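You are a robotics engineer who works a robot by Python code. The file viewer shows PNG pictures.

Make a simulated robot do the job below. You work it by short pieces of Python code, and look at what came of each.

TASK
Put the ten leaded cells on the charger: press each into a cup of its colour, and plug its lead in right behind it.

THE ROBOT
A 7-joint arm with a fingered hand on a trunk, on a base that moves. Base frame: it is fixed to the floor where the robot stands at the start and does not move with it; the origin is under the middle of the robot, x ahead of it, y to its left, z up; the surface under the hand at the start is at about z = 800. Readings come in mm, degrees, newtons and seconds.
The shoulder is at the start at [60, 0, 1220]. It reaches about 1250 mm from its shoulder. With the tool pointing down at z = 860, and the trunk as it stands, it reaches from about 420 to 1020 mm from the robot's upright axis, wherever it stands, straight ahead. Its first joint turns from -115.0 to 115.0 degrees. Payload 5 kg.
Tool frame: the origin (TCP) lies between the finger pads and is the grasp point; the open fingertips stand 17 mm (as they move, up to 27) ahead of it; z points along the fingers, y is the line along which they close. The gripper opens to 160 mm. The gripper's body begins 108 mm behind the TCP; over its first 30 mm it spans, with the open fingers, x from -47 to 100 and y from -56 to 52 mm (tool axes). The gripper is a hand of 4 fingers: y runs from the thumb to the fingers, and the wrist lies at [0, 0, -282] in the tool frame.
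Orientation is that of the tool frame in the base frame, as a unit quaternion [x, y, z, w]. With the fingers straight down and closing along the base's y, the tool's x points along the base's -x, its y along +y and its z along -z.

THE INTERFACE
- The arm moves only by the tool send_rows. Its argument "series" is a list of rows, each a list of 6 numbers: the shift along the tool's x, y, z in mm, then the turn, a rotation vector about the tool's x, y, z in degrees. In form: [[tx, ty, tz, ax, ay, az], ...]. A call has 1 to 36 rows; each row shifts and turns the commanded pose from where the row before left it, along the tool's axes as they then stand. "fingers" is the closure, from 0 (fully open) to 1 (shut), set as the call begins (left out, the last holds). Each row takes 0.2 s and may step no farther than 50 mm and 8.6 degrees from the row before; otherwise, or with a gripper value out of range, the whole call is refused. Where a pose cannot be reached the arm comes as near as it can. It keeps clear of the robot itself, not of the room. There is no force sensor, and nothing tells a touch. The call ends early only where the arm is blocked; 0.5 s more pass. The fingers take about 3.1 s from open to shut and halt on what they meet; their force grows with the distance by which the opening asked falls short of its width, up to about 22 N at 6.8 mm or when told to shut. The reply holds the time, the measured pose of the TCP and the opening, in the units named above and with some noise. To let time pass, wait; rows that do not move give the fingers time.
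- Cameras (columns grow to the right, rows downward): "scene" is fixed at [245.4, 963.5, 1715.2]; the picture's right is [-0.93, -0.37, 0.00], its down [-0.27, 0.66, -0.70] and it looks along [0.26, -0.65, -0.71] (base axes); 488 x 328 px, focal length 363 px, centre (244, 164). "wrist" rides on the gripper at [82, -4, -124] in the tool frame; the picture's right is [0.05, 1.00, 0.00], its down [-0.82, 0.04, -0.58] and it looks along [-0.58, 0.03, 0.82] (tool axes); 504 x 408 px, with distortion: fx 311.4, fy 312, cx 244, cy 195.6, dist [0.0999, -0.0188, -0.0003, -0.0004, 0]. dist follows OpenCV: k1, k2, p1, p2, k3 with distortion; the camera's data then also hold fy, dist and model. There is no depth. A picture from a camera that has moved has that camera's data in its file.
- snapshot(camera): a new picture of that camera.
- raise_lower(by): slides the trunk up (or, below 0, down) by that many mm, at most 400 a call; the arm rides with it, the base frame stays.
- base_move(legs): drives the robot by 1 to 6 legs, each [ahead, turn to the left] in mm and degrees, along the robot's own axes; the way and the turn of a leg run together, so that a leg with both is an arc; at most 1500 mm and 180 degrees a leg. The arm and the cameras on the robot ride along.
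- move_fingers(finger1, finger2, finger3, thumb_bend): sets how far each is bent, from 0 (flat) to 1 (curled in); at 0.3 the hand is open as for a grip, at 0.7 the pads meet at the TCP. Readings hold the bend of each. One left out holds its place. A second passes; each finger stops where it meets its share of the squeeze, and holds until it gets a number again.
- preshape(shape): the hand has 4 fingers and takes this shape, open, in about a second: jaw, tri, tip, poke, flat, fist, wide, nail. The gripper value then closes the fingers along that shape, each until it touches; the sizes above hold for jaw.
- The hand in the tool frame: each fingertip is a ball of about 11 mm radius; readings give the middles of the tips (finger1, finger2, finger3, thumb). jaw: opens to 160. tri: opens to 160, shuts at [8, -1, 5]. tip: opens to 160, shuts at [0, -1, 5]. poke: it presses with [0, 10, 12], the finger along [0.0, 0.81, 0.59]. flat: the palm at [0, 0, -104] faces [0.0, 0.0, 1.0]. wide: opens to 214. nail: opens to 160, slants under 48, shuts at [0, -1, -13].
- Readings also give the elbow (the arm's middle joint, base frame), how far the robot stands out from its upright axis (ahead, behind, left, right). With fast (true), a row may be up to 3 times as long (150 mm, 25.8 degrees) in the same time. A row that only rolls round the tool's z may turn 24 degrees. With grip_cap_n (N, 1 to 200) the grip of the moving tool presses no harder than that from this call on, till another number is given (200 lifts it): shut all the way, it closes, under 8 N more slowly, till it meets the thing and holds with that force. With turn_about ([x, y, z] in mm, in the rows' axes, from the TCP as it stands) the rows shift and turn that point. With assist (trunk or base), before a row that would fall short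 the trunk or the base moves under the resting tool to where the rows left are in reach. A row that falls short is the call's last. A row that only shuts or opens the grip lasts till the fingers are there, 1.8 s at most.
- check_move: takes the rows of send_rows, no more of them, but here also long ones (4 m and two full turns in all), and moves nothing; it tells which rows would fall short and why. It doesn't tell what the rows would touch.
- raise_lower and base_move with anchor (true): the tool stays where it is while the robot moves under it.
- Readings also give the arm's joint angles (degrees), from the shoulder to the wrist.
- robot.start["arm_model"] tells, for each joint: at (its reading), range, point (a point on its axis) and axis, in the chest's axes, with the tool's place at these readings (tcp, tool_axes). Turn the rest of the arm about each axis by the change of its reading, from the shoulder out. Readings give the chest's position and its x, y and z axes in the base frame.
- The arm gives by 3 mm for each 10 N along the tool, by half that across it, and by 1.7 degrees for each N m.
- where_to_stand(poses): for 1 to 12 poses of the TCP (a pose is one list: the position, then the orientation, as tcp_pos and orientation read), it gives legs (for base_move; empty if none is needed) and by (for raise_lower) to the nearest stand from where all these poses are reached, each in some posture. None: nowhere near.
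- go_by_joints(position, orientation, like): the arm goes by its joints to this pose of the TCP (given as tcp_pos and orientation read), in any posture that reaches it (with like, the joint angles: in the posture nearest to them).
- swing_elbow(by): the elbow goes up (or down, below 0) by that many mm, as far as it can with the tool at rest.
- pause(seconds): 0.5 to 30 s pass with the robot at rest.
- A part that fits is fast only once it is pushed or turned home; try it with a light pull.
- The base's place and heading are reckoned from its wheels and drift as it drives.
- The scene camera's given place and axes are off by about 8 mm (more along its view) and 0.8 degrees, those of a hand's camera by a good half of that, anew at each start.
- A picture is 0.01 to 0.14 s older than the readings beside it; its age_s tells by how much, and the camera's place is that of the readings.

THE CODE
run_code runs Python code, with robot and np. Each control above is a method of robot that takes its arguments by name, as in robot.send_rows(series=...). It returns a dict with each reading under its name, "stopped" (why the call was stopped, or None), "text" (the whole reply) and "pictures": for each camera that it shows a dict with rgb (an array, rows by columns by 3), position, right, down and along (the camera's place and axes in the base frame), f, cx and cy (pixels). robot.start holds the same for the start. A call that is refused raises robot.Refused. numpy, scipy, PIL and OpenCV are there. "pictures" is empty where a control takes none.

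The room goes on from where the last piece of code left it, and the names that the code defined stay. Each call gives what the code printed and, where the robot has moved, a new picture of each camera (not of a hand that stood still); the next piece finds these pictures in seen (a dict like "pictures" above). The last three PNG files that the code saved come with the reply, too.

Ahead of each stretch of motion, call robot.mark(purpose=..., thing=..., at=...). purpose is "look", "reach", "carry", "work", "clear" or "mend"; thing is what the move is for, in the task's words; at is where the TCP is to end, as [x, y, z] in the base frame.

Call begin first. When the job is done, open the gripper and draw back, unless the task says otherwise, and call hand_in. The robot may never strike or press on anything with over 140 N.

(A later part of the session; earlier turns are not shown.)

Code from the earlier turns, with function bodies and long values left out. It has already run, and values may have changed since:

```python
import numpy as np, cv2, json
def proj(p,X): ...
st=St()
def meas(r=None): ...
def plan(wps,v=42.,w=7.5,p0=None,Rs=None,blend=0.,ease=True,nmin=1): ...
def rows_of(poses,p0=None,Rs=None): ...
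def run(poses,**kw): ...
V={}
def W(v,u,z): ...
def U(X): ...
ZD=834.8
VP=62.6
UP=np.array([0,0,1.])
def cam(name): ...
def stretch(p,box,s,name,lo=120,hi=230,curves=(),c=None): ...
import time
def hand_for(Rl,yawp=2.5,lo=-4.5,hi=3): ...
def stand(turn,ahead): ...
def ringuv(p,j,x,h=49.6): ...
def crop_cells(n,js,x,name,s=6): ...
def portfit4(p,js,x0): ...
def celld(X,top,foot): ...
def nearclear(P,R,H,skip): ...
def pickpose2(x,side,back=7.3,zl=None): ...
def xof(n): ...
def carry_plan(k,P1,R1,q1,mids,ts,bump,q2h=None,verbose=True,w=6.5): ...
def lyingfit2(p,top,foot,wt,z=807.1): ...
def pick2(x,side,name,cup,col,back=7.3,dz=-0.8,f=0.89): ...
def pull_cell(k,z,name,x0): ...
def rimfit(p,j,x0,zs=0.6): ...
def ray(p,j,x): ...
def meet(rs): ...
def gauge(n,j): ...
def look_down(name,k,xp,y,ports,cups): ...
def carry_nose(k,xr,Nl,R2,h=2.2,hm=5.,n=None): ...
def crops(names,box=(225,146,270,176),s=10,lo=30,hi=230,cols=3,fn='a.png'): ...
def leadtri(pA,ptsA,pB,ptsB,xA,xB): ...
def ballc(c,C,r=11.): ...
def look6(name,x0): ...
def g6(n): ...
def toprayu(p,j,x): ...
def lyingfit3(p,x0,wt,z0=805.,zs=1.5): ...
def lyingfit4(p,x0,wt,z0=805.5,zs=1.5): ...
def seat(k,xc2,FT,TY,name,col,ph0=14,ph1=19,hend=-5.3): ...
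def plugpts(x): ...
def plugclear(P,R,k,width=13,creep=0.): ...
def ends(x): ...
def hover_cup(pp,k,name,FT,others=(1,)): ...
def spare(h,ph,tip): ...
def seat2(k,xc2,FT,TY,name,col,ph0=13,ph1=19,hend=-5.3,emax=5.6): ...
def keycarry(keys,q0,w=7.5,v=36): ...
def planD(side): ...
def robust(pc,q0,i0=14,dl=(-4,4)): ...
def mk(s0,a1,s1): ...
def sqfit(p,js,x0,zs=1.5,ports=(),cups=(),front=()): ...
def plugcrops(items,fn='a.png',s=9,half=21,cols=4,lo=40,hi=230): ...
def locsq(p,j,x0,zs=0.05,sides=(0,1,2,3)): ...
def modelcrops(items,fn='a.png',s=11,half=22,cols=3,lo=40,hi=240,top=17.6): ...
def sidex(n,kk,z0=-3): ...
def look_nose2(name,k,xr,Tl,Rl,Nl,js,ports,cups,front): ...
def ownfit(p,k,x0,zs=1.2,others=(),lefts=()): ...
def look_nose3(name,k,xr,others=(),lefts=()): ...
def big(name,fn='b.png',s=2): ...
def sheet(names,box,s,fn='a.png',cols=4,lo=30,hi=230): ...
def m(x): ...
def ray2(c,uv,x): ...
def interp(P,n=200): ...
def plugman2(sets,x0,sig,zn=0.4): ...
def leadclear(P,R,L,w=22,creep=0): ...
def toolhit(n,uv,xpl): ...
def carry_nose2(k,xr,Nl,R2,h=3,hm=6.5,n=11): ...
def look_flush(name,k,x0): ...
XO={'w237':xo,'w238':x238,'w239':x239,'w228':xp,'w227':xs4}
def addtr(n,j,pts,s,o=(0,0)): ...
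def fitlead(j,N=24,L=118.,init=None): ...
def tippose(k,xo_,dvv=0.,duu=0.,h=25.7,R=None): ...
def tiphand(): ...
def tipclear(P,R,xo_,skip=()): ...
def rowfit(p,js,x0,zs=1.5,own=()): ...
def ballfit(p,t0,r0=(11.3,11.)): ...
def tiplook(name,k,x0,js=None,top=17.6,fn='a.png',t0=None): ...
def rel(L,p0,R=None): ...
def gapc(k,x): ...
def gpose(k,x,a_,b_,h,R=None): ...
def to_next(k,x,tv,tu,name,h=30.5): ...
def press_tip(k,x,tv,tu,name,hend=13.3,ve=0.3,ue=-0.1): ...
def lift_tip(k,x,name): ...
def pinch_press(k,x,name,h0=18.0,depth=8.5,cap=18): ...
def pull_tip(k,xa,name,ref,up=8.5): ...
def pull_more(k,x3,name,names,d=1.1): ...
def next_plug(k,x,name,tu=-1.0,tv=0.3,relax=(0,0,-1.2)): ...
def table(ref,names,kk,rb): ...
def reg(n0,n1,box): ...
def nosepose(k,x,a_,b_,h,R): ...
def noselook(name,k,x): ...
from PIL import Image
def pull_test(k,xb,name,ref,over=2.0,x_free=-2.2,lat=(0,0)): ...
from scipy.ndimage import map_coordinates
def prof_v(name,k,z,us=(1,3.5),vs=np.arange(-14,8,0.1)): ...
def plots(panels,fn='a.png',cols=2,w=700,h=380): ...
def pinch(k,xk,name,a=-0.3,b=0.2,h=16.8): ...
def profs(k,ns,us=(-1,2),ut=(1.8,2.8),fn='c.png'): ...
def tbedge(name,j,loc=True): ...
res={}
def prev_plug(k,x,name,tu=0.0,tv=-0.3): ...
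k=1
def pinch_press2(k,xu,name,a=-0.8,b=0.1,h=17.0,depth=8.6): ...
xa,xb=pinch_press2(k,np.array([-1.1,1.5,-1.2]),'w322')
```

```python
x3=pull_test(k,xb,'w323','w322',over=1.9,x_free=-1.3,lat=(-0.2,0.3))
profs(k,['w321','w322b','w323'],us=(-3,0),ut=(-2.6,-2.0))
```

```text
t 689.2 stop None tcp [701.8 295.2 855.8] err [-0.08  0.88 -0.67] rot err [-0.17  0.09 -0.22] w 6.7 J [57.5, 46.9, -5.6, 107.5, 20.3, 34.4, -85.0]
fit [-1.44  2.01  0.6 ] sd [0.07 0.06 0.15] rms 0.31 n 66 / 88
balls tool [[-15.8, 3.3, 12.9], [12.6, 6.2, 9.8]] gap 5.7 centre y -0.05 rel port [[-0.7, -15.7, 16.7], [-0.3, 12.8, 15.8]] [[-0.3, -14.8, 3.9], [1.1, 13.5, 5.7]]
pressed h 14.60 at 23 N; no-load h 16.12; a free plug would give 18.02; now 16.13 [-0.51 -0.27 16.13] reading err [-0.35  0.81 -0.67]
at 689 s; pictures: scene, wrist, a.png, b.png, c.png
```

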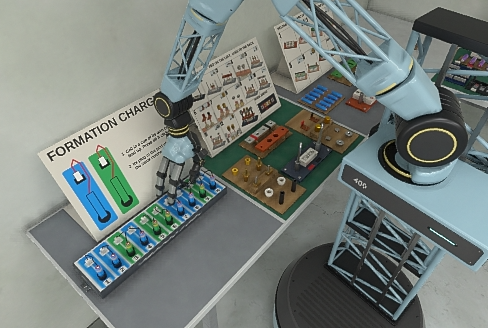

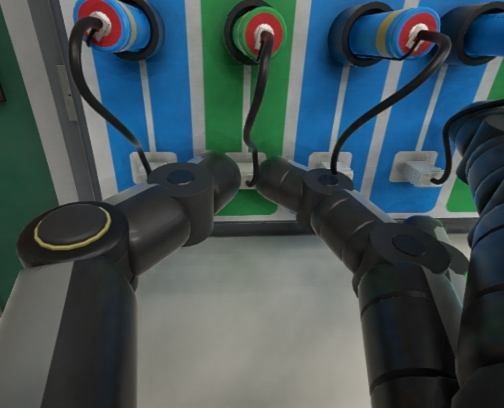

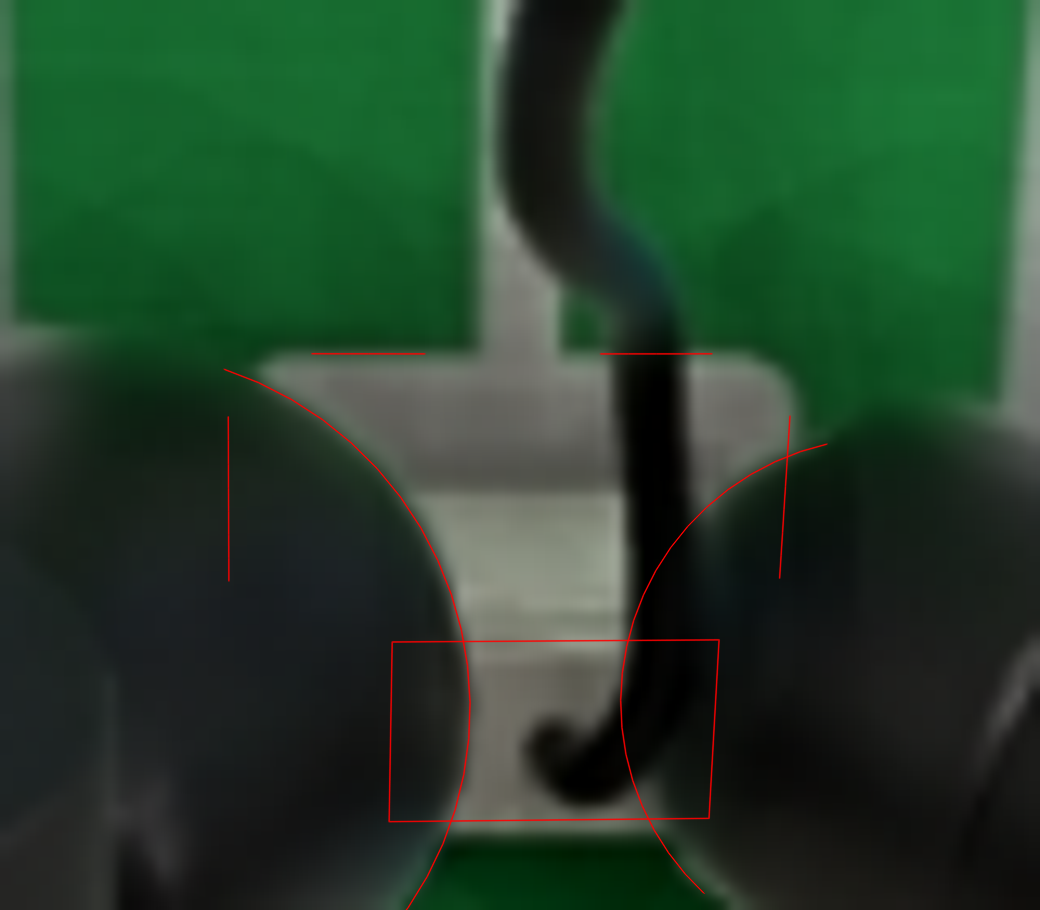

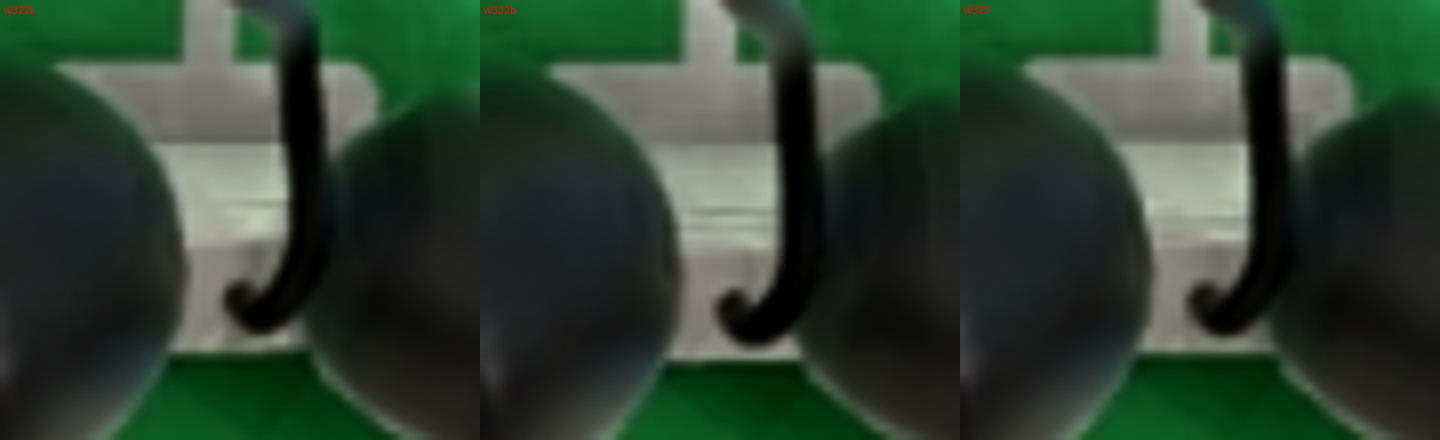

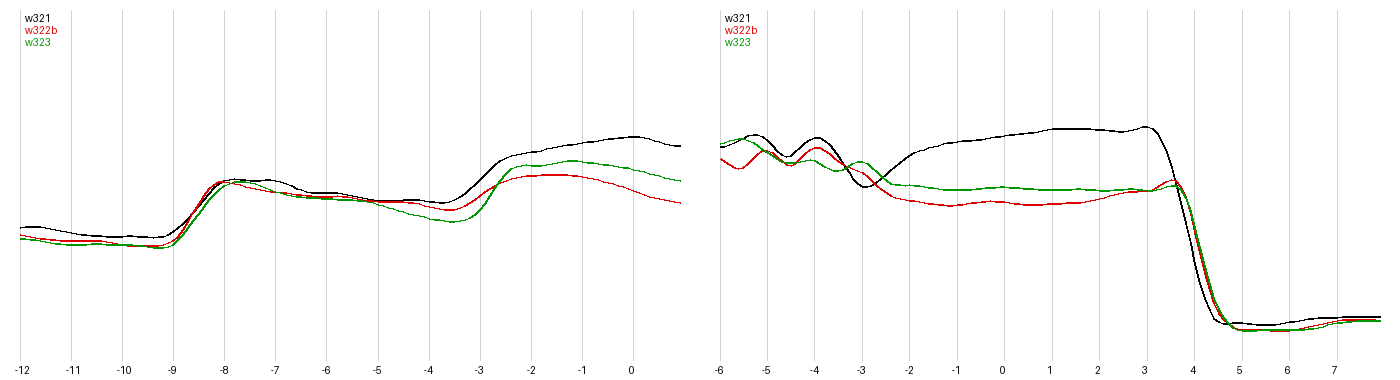

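```python
robot.mark(purpose='clear',thing='plug in port 9',at=[float(v) for v in st.p])
run(rel([(0,0,-0.3)]*4,st.p.copy()),fingers=0.895); time.sleep(0.3)
x6=tiplook('w324',k,np.array([-1.2,1.9,-1.3]),t0=[(0,-22,3.7),(0,18.5,6.0)]); print(gapc(k,x6),st.last['width'],'pull was %.1f N'%((x3[2]-x6[2])/.3),'plug 9',tbedge('w324',1),'plug 7',tbedge('w324',3))
```

```text
t 690.7 stop None tcp [702.2 297.4 856.6] err [0.32 3.08 0.43] rot err [-0.05  0.07 -0.22] w 18.4 J [57.4, 46.7, -5.7, 107.6, 20.2, 34.4, -84.9]
fit [-0.43  1.93 -1.15] sd [0.07 0.06 0.15] rms 0.27 n 69 / 88
balls tool [[-22.5, 3.1, 13.0], [19.1, 5.6, 10.6]] gap 18.0 centre y -0.52 rel port [[-1.9, -22.4, 17.9], [-1.1, 19.3, 18.3]] [[-0.5, -21.7, 3.9], [0.7, 18.6, 5.7]]
[-1.52 -0.19 17.57] 18.4 pull was 5.8 N plug 9 (np.float64(4.031975481128526), 19) plug 7 (np.float64(4.069979844504292), 19)
at 691 s; pictures: scene, wrist, a.png
```

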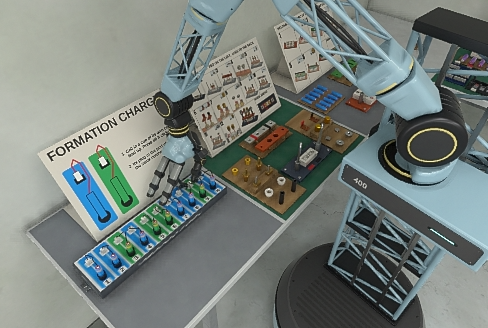

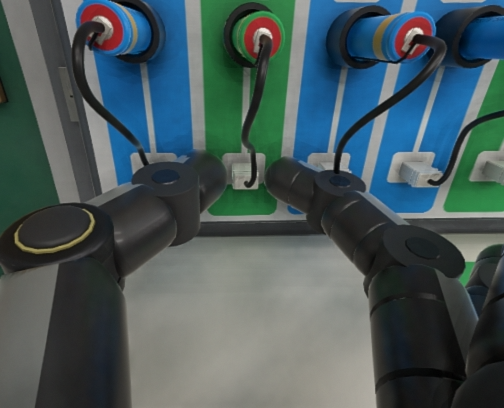

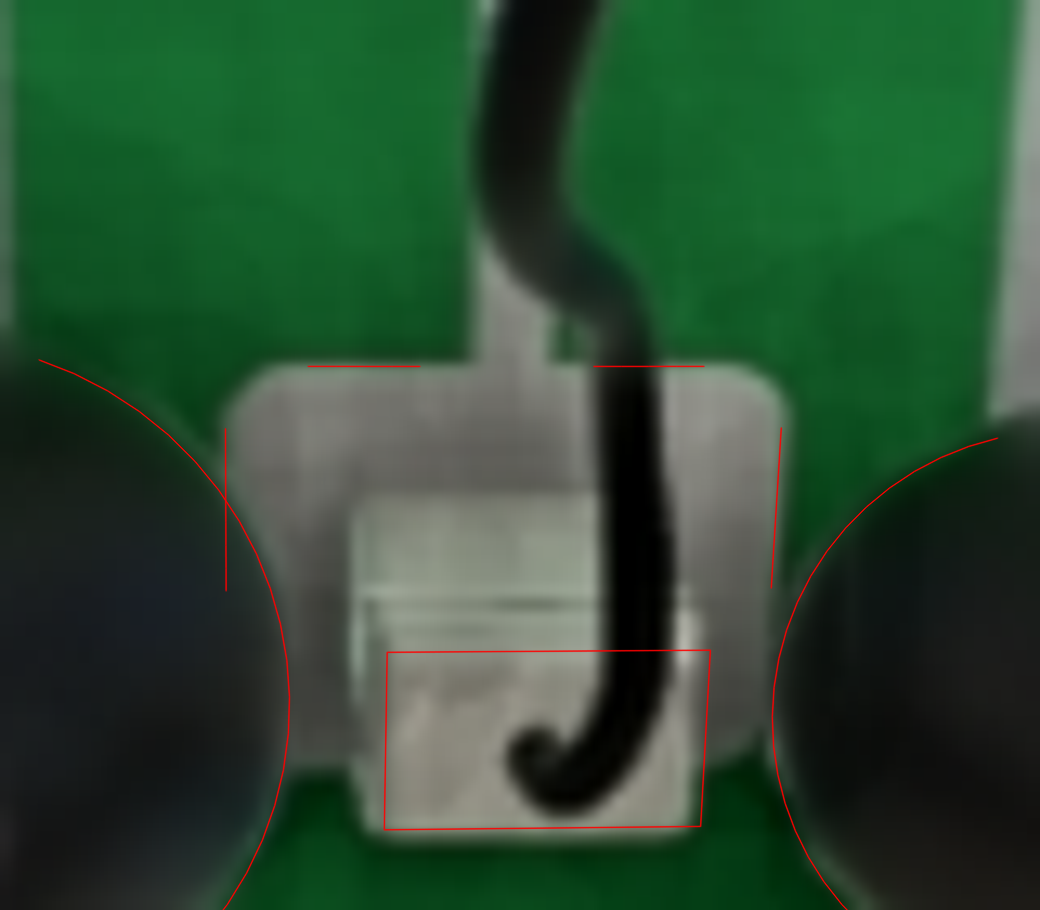

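```python
k=0
xk=prev_plug(k,np.array([-1.1,1.8,-1.4]),'w325',tu=-0.2)
print('plug 10',tbedge('w325',0),'plug 8',tbedge('w325',2))
Image.fromarray(np.clip(V['w325']['rgb'],0,255).astype(np.uint8)).resize((1008,816),Image.LANCZOS).save('b.png')
```

```text
t 693.2 stop None tcp [687.8 252.6 858.8] err [-0.28  2.31  2.25] rot err [-0.05  0.07 -0.22] w 18.4 J [60.9, 45.8, -6.2, 109.9, 20.4, 33.6, -89.2]
fit [-0.39  1.61 -2.95] sd [0.11 0.11 0.29] rms 0.3 n 57 / 62
balls tool [[-22.5, 3.0, 13.0], [15.7, 8.3, 7.9]] gap 17.3 centre y -0.83 rel port [[-1.3, -22.1, 20.2], [-1.1, 16.3, 17.6]] [[-0.5, -21.7, 3.9], [0.7, 18.6, 5.7]]
gap centre rel port [-1.01 -0.01 19.75] [[29.9, 124.4, -13.4], [0.7, 18.6, 5.7], [-30.0, 125.7, -14.4], [-0.5, -21.7, 3.9]]
plug 10 (np.float64(4.080010913117758), 19) plug 8 (np.float64(3.784790272433531), 19)
at 693 s; pictures: scene, wrist, a.png, b.png
```

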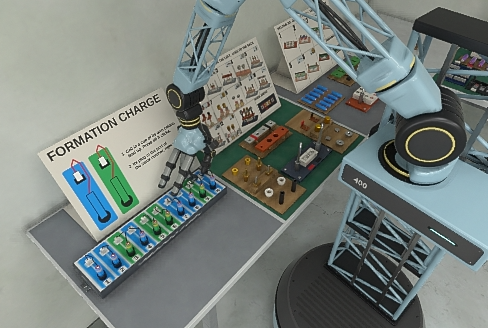

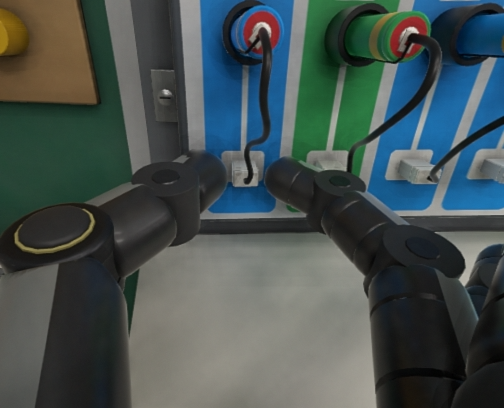

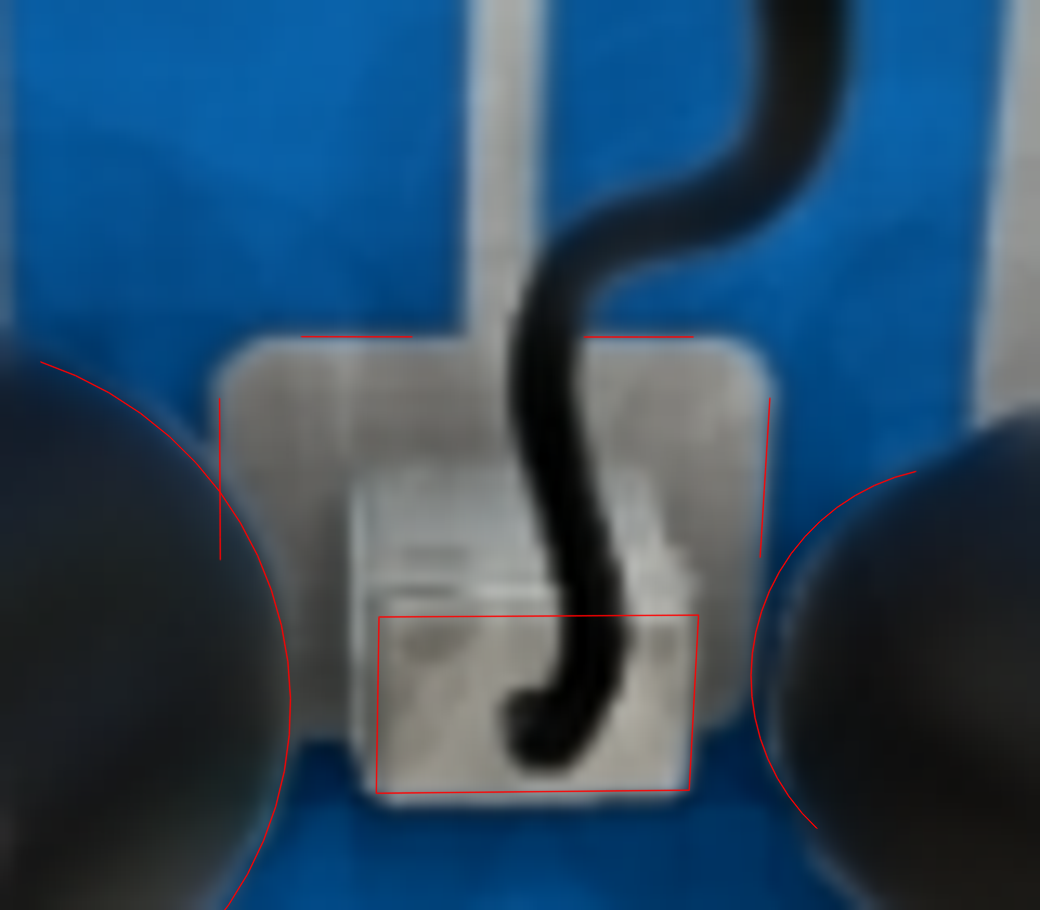

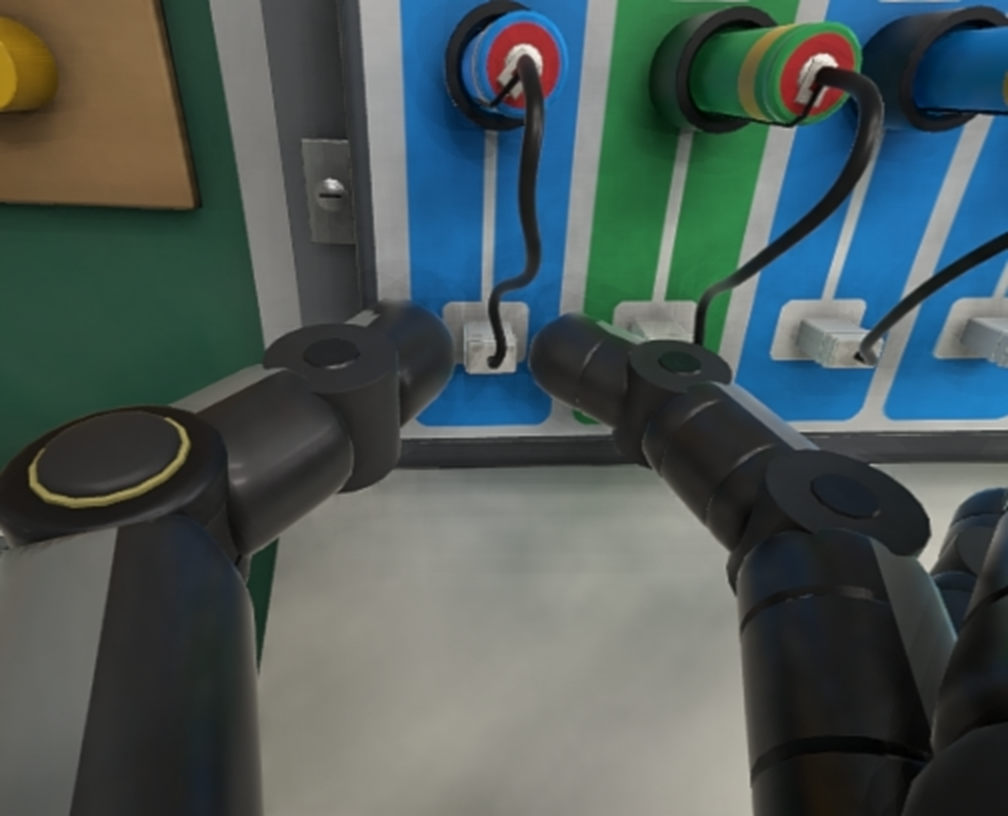

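```python
xa,xb=pinch_press2(k,np.array([-0.6,1.7,-2.4]),'w326',a=-0.8,b=0.3,h=17.0,depth=8.6)
profs(k,['w325','w326a','w326b'],us=(-3,0),ut=(-2.6,-2.0))
```

```text
t 694.5 stop None tcp [688.4 254.6 856.9] err [0.2  3.93 2.55] rot err [-0.05  0.07 -0.22] w 8.7 J [60.9, 46.1, -6.1, 109.8, 20.4, 33.4, -89.2]
fit [ 0.34  1.14 -2.16] sd [0.16 0.21 0.43] rms 0.21 n 49 / 62
balls tool [[-17.2, 3.1, 12.8], [12.8, 5.4, 10.7]] gap 6.5 centre y -1.09 rel port [[-1.9, -16.0, 17.5], [-1.4, 14.1, 17.3]] [[0.3, -16.7, 3.0], [0.3, 13.3, 6.4]]
pinched [-1.74  0.86 16.76] 8.7 reading err [-1.03  3.79  2.55]
t 695.6 stop None tcp [688.6 253.3 853.2] err [-0.13  3.14  7.26] rot err [-0.07 -0.04 -0.22] w 10.0 J [60.9, 46.4, -6.1, 109.6, 20.4, 33.3, -89.2]
fit [ 0.3   1.45 -8.48] sd [0.15 0.21 0.42] rms 0.25 n 50 / 62
balls tool [[-16.4, 2.4, 13.0], [12.9, 5.1, 10.4]] gap 6.0 centre y -0.42 rel port [[-1.1, -15.9, 16.1], [-0.7, 13.6, 15.4]] [[-0.4, -16.8, 2.3], [-0.3, 13.0, 5.3]]
pressed [-1.04  0.23 14.66] [-1.09  2.94  7.26] force 22
at 696 s; pictures: scene, wrist, a.png, b.png, c.png
```

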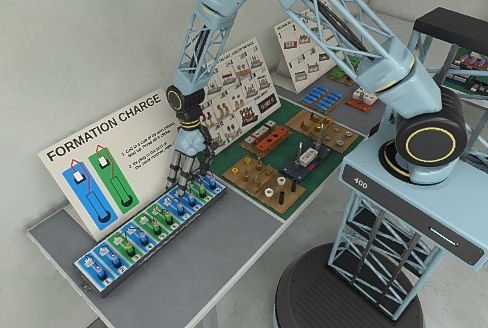

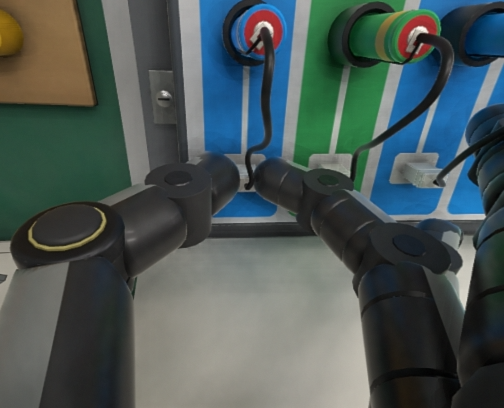

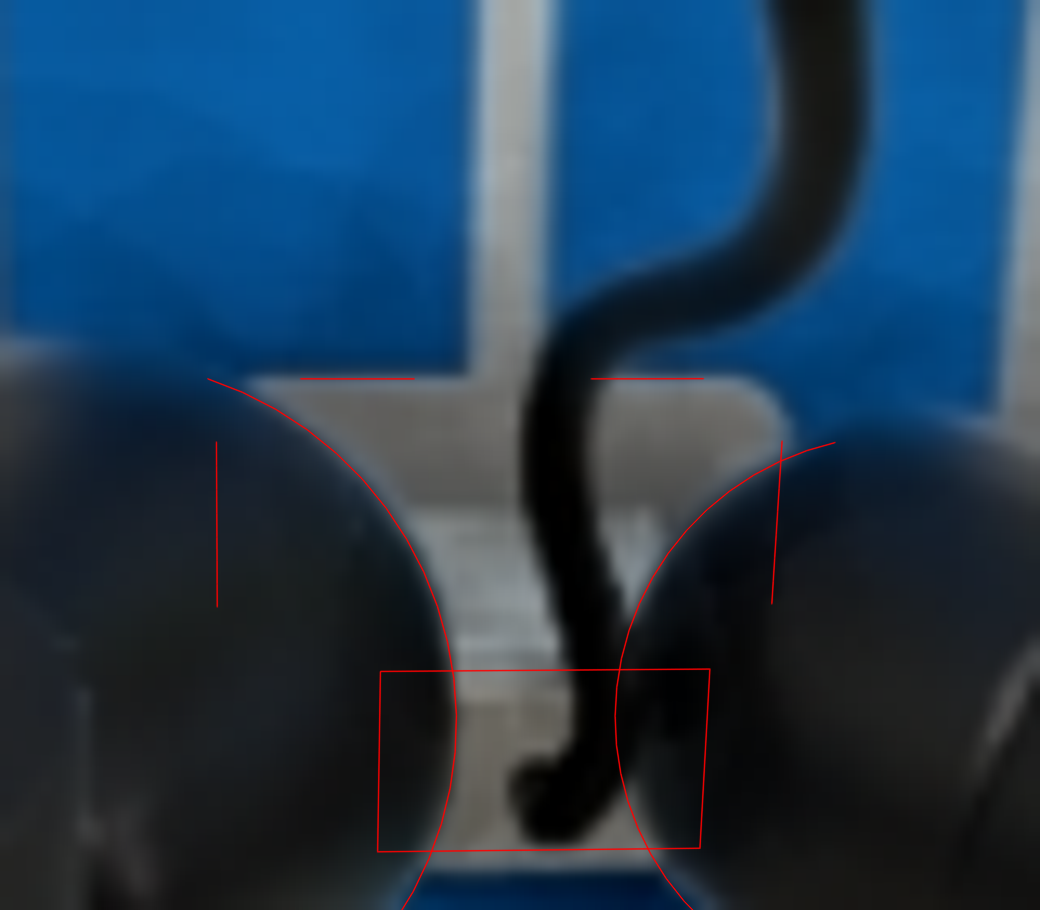

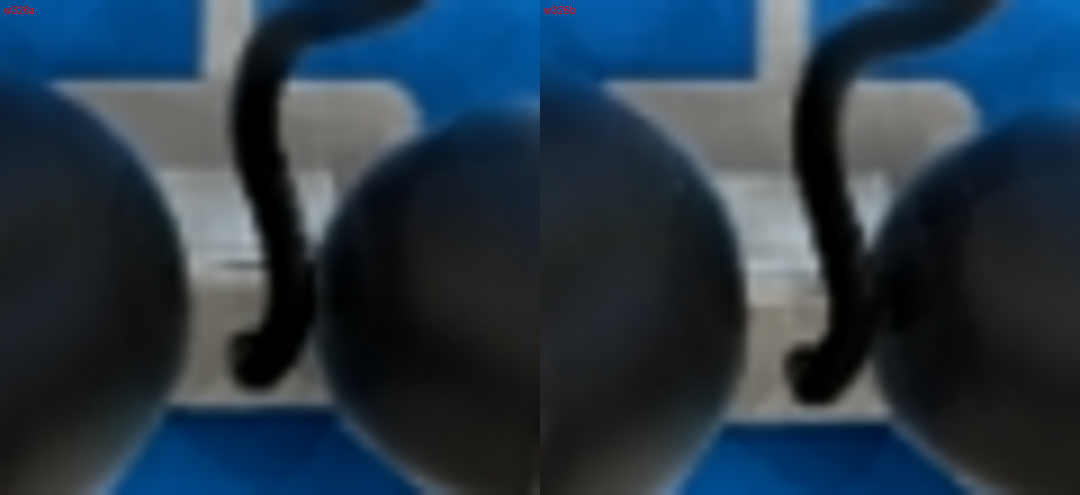

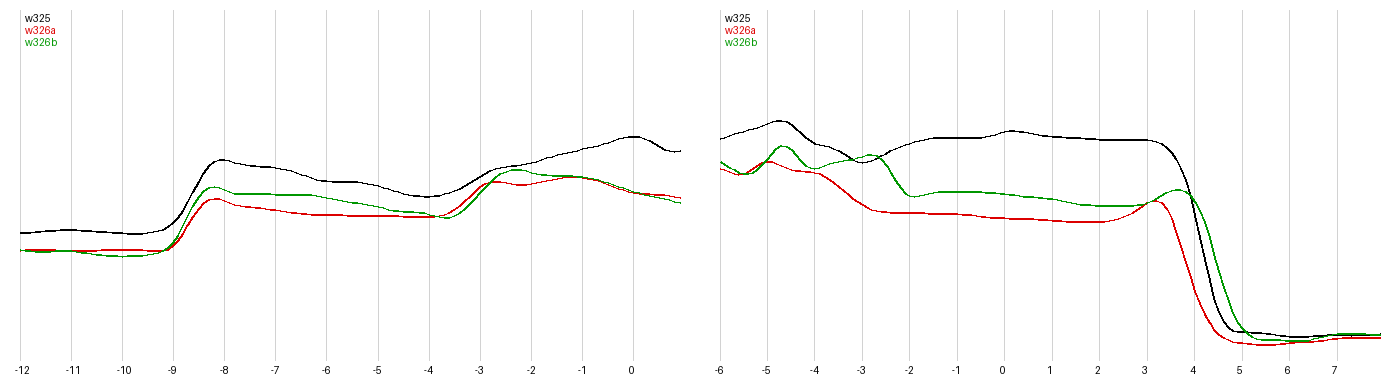

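```python
x3=pull_test(k,xb,'w327','w326',over=1.8,x_free=-2.1,lat=(-0.5,0.2))
profs(k,['w325','w326b','w327'],us=(-3,0),ut=(-2.6,-2.0))
```

```text
t 697.0 stop None tcp [687.6 254.1 855.9] err [-0.71  3.59  0.4 ] rot err [-0.05  0.07 -0.22] w 9.6 J [61.0, 46.1, -6.0, 109.8, 20.3, 33.4, -89.1]
fit [-0.37  1.35 -1.17] sd [0.14 0.17 0.38] rms 0.21 n 49 / 62
balls tool [[-16.8, 2.8, 12.9], [13.2, 5.3, 10.7]] gap 6.5 centre y -0.71 rel port [[-1.0, -16.0, 17.9], [-0.5, 14.1, 17.6]] [[-0.4, -16.8, 2.3], [0.2, 12.5, 6.3]]
pressed h 14.66 at 21 N; no-load h 16.04; a free plug would give 17.84; now 16.91 [-0.87  0.53 16.91] reading err [-1.79  3.19  0.4 ]
at 697 s; pictures: scene, wrist, a.png, b.png, c.png
```

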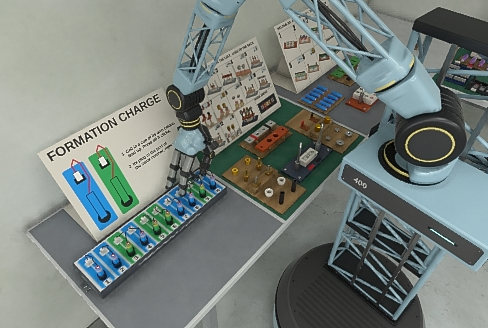

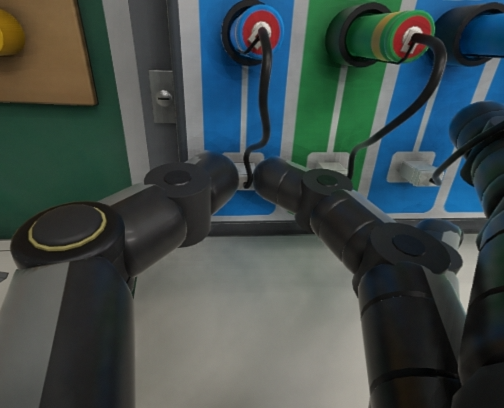

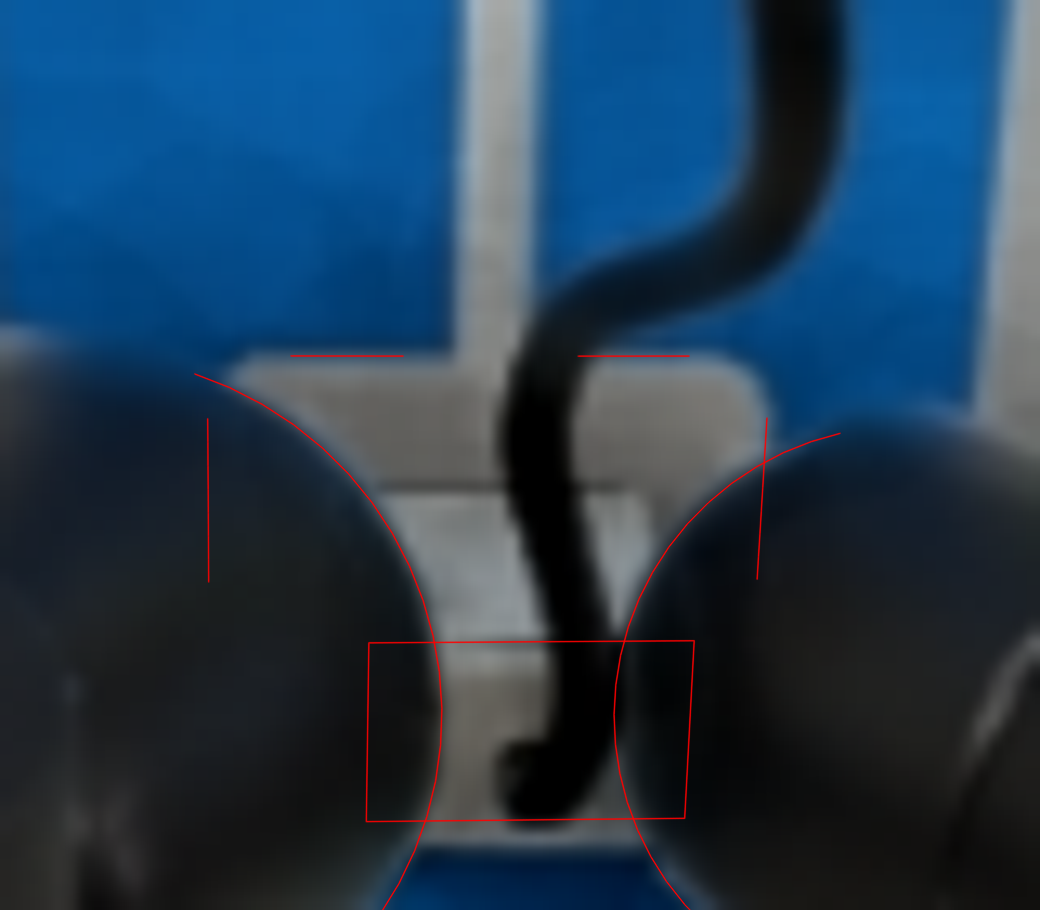

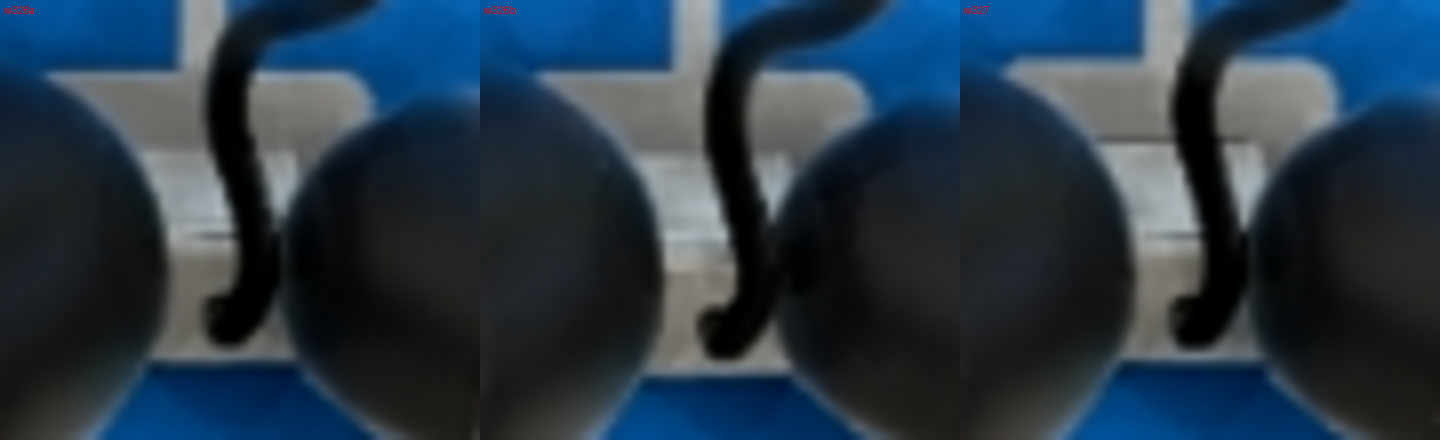

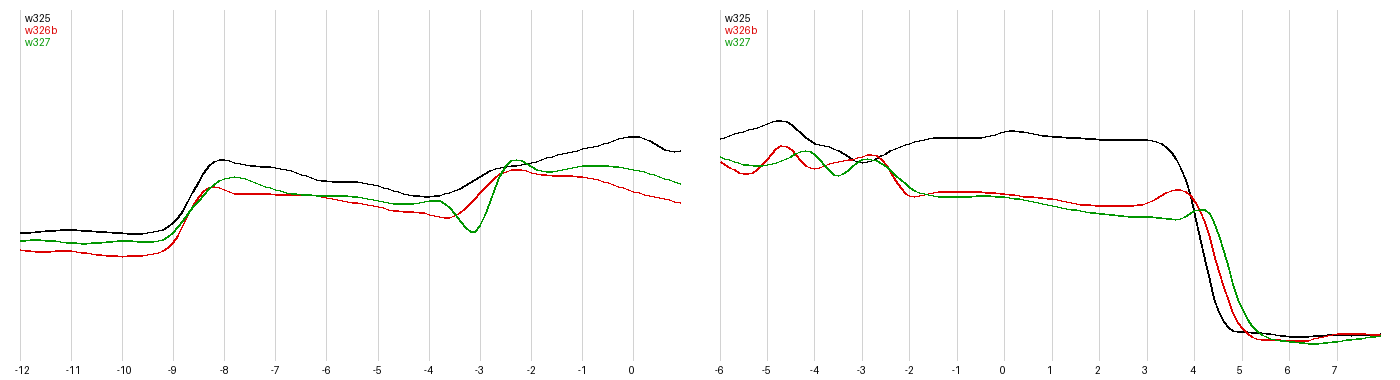

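```python
g0=gapc(k,x3)
run(rel([(-0.5,0,0),(-0.9,0,0)],st.p.copy())); time.sleep(0.3)
x5=tiplook('w328',k,x3,t0=[(0,-17.3,3.6),(0,14,6.2)]); print(gapc(k,x5),gapc(k,x5)-g0,U(meas()[0])-U(st.p),st.last['width'])
sheet(['w326b','w327','w328'],(217,145,277,200),8,fn='b.png',cols=3,lo=20,hi=200)
profs(k,['w325','w326a','w326b','w327','w328'],us=(-3,0),ut=(-2.6,-2.0))
```

```text
t 697.4 stop None tcp [687.6 254.1 855.9] err [0.14 3.31 0.4 ] rot err [-0.05  0.07 -0.22] w 9.6 J [61.0, 46.1, -6.0, 109.8, 20.3, 33.4, -89.1]
fit [-1.28  1.34 -1.17] sd [0.14 0.17 0.38] rms 0.21 n 49 / 62
balls tool [[-16.9, 2.8, 12.9], [13.0, 5.3, 10.6]] gap 6.4 centre y -0.74 rel port [[-1.0, -16.0, 17.9], [-0.5, 14.0, 17.5]] [[-0.4, -16.8, 2.3], [0.2, 12.5, 6.3]]
[-0.86  0.54 16.91] [ 0.01  0.01 -0.  ] [-0.89  3.19  0.4 ] 9.6
at 697 s; pictures: scene, wrist, a.png, b.png, c.png
```

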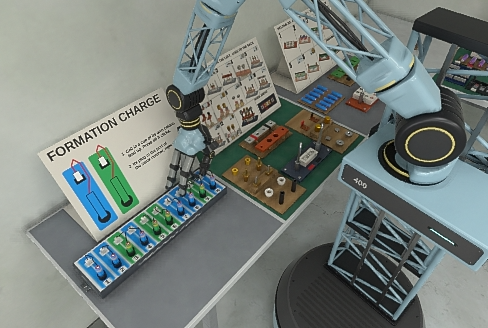

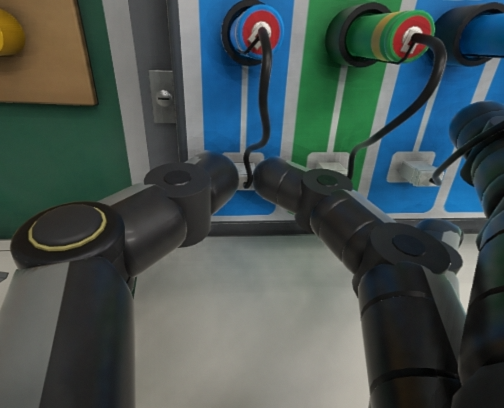

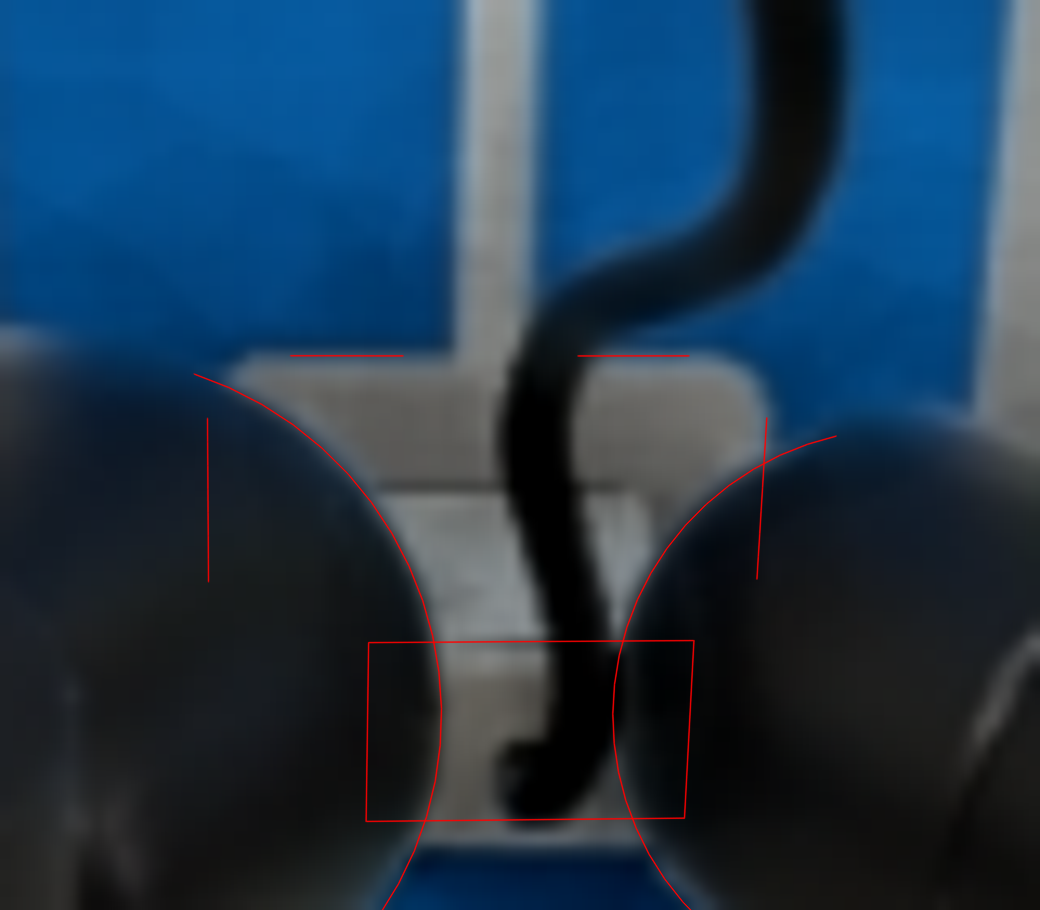

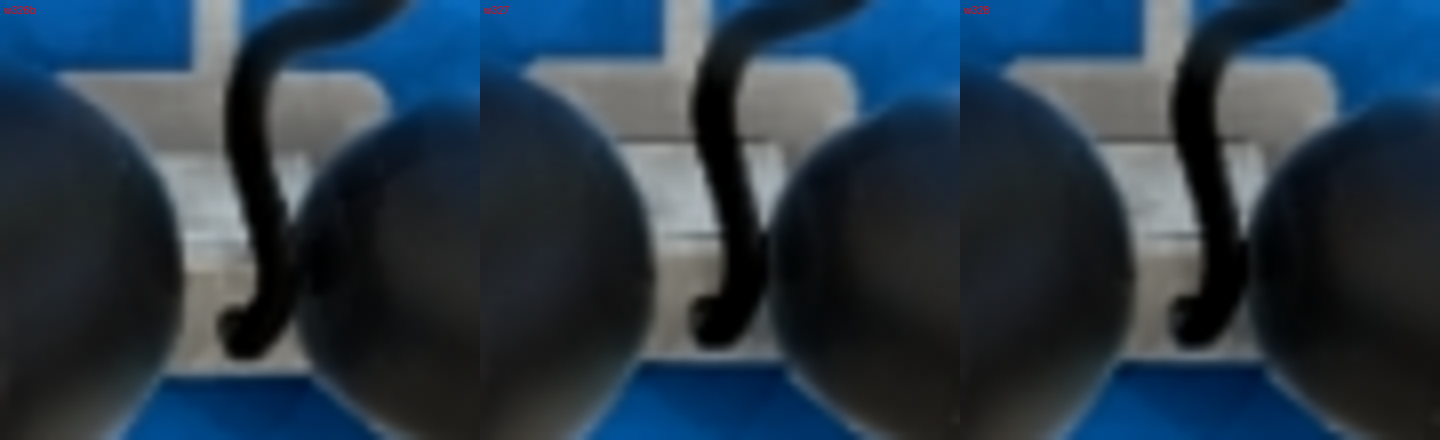

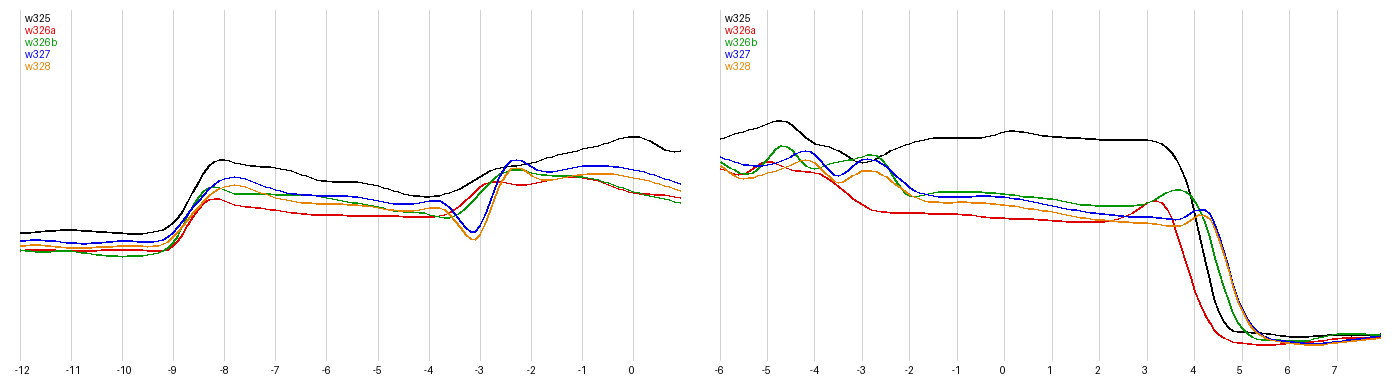

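```python
run(rel([(-0.5,0,0),(-0.8,0,0),(-0.8,0,0)],st.p.copy())); time.sleep(0.3)
x5=tiplook('w329',k,x5,t0=[(0,-17.3,3.6),(0,14,6.2)]); print(gapc(k,x5),gapc(k,x5)-g0,U(meas()[0])-U(st.p),st.last['width'])
sheet(['w326b','w327','w329'],(217,145,277,200),8,fn='b.png',cols=3,lo=20,hi=200)
profs(k,['w325','w326a','w326b','w327','w329'],us=(-3,0),ut=(-2.6,-2.0))
```

```text
t 698.1 stop None tcp [688.  253.7 856.2] err [1.3  2.66 0.7 ] rot err [-0.05  0.07 -0.22] w 9.6 J [60.9, 46.0, -6.0, 109.9, 20.3, 33.3, -89.1]
fit [-1.06  1.15 -1.39] sd [0.16 0.21 0.43] rms 0.18 n 49 / 62
balls tool [[-16.9, 2.9, 12.9], [13.2, 5.4, 10.7]] gap 6.5 centre y -0.74 rel port [[-2.0, -15.9, 18.1], [-1.6, 14.3, 17.7]] [[-0.4, -16.8, 2.3], [0.2, 12.5, 6.3]]
[-1.88  0.73 17.13] [-1.02  0.2   0.22] [0.41 2.94 0.7 ] 9.6
at 698 s; pictures: scene, wrist, a.png, b.png, c.png
```

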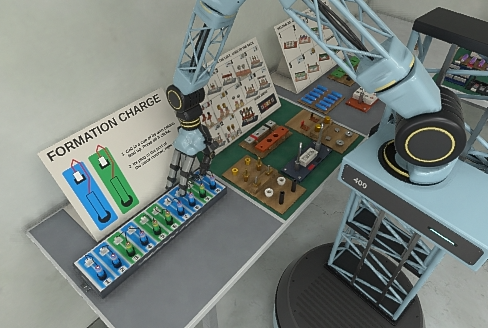

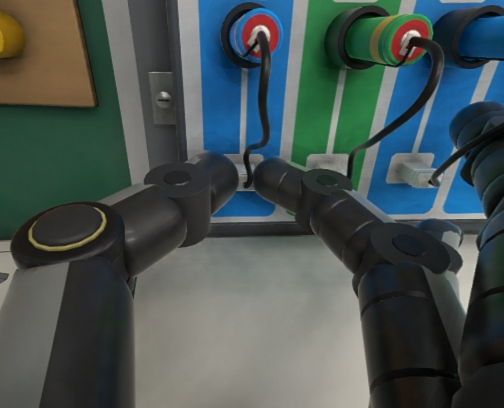

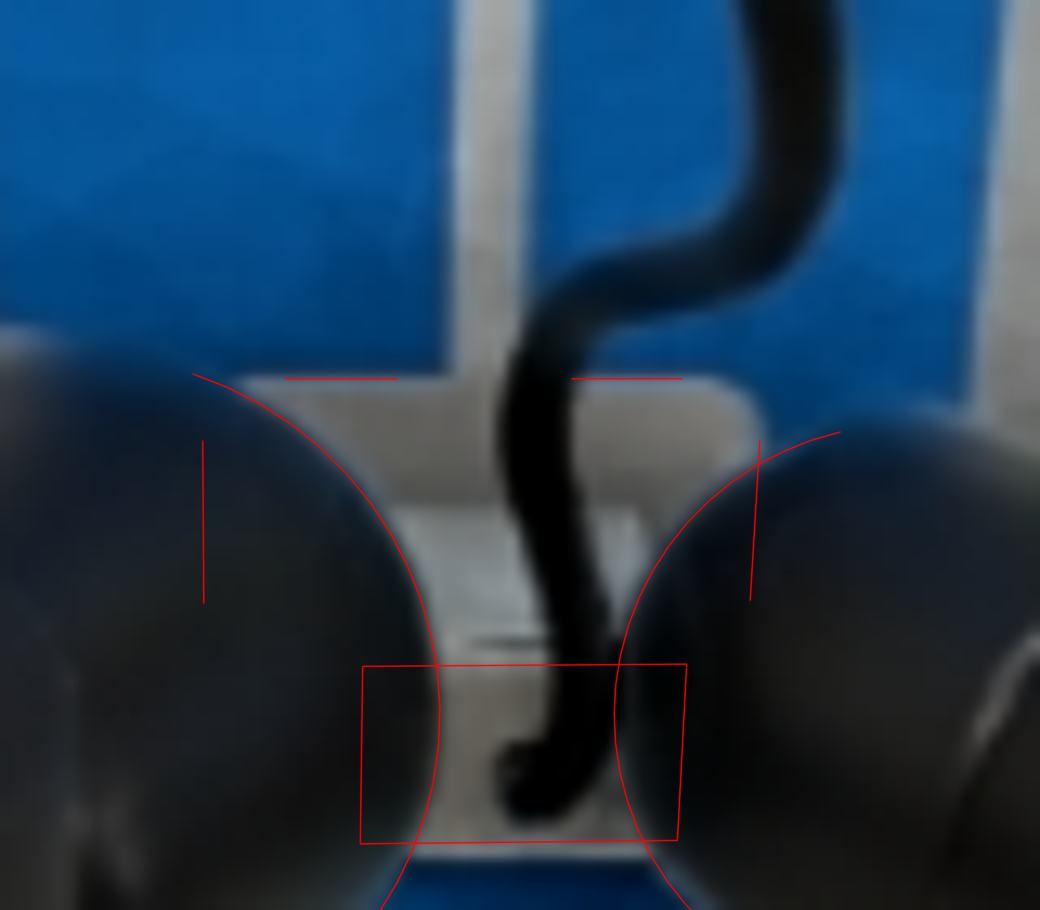

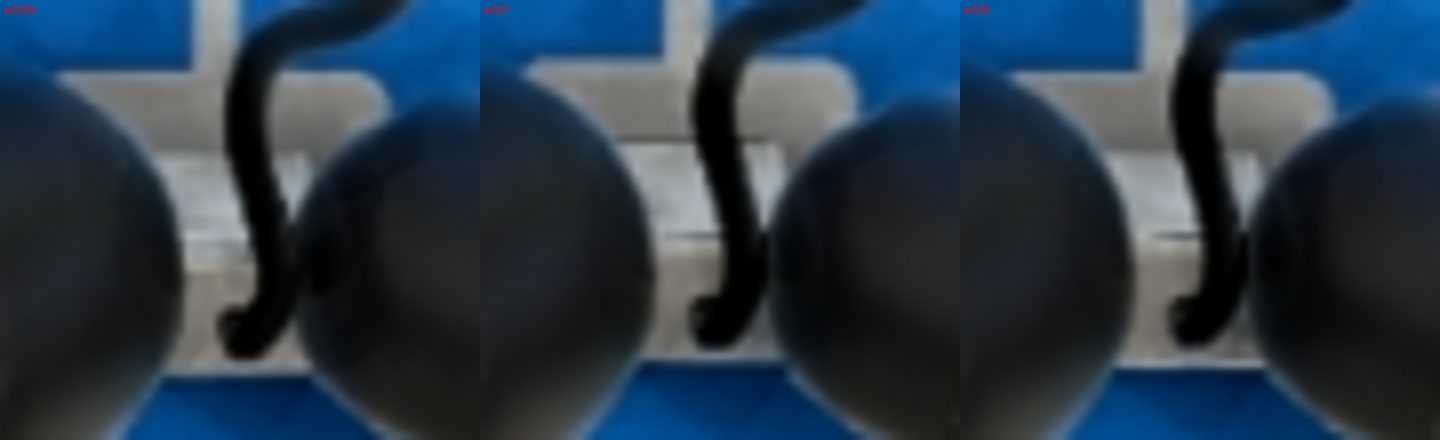

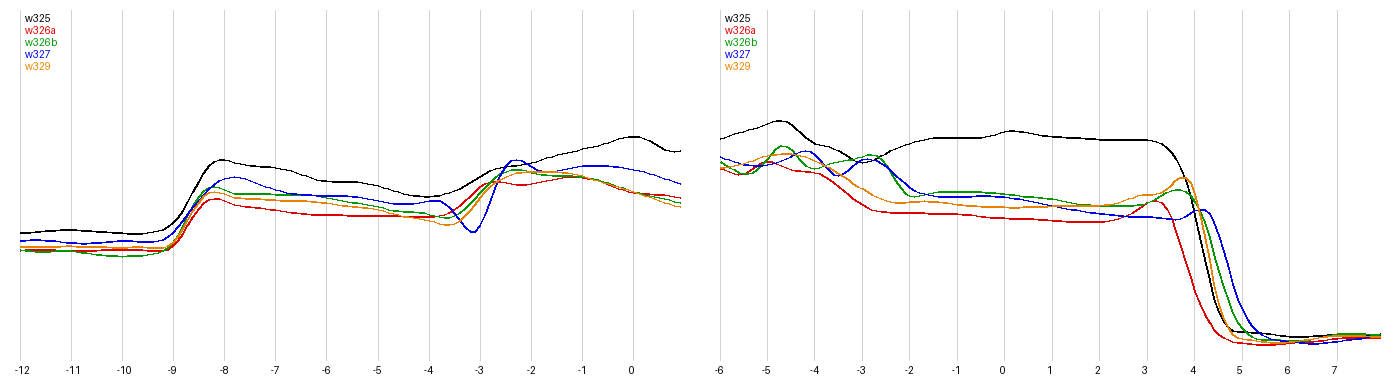

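```python
p1=st.p.copy()
robot.mark(purpose='mend',thing='lift the freed plug clear of port 10',at=[float(v) for v in p1+UP*7.6])
run(rel([(0.1,0,2.3),(0.2,0,5),(0.3,0,7.6)],p1)); time.sleep(0.3)
x7=tiplook('w330',k,x5+[0,0,-0.8],top=26.6,t0=[(0,-17,3.0),(0,13,5.6)]); print(gapc(k,x7),st.last['width'],U(meas()[0])-U(st.p))
stretch(V['w330'],(215,135,275,195),16,'b.png',20,200)
```

```text
t 699.8 stop None tcp [686.9 252.9 863.5] err [-0.08  1.96  0.4 ] rot err [-0.05  0.07 -0.22] w 9.6 J [60.9, 45.3, -6.2, 110.1, 20.1, 33.9, -88.9]
fit [-0.55  2.01 -1.24] sd [0.13 0.15 0.36] rms 0.3 n 49 / 62
balls tool [[-16.9, 2.9, 13.0], [12.7, 6.0, 10.1]] gap 6.6 centre y -0.68 rel port [[-2.2, -16.8, 25.5], [-1.9, 13.0, 24.5]] [[-0.4, -16.8, 2.3], [0.2, 12.5, 6.3]]
[-2.09 -0.13 24.58] 9.6 [-0.69  1.83  0.4 ]
at 700 s; pictures: scene, wrist, a.png, b.png
```

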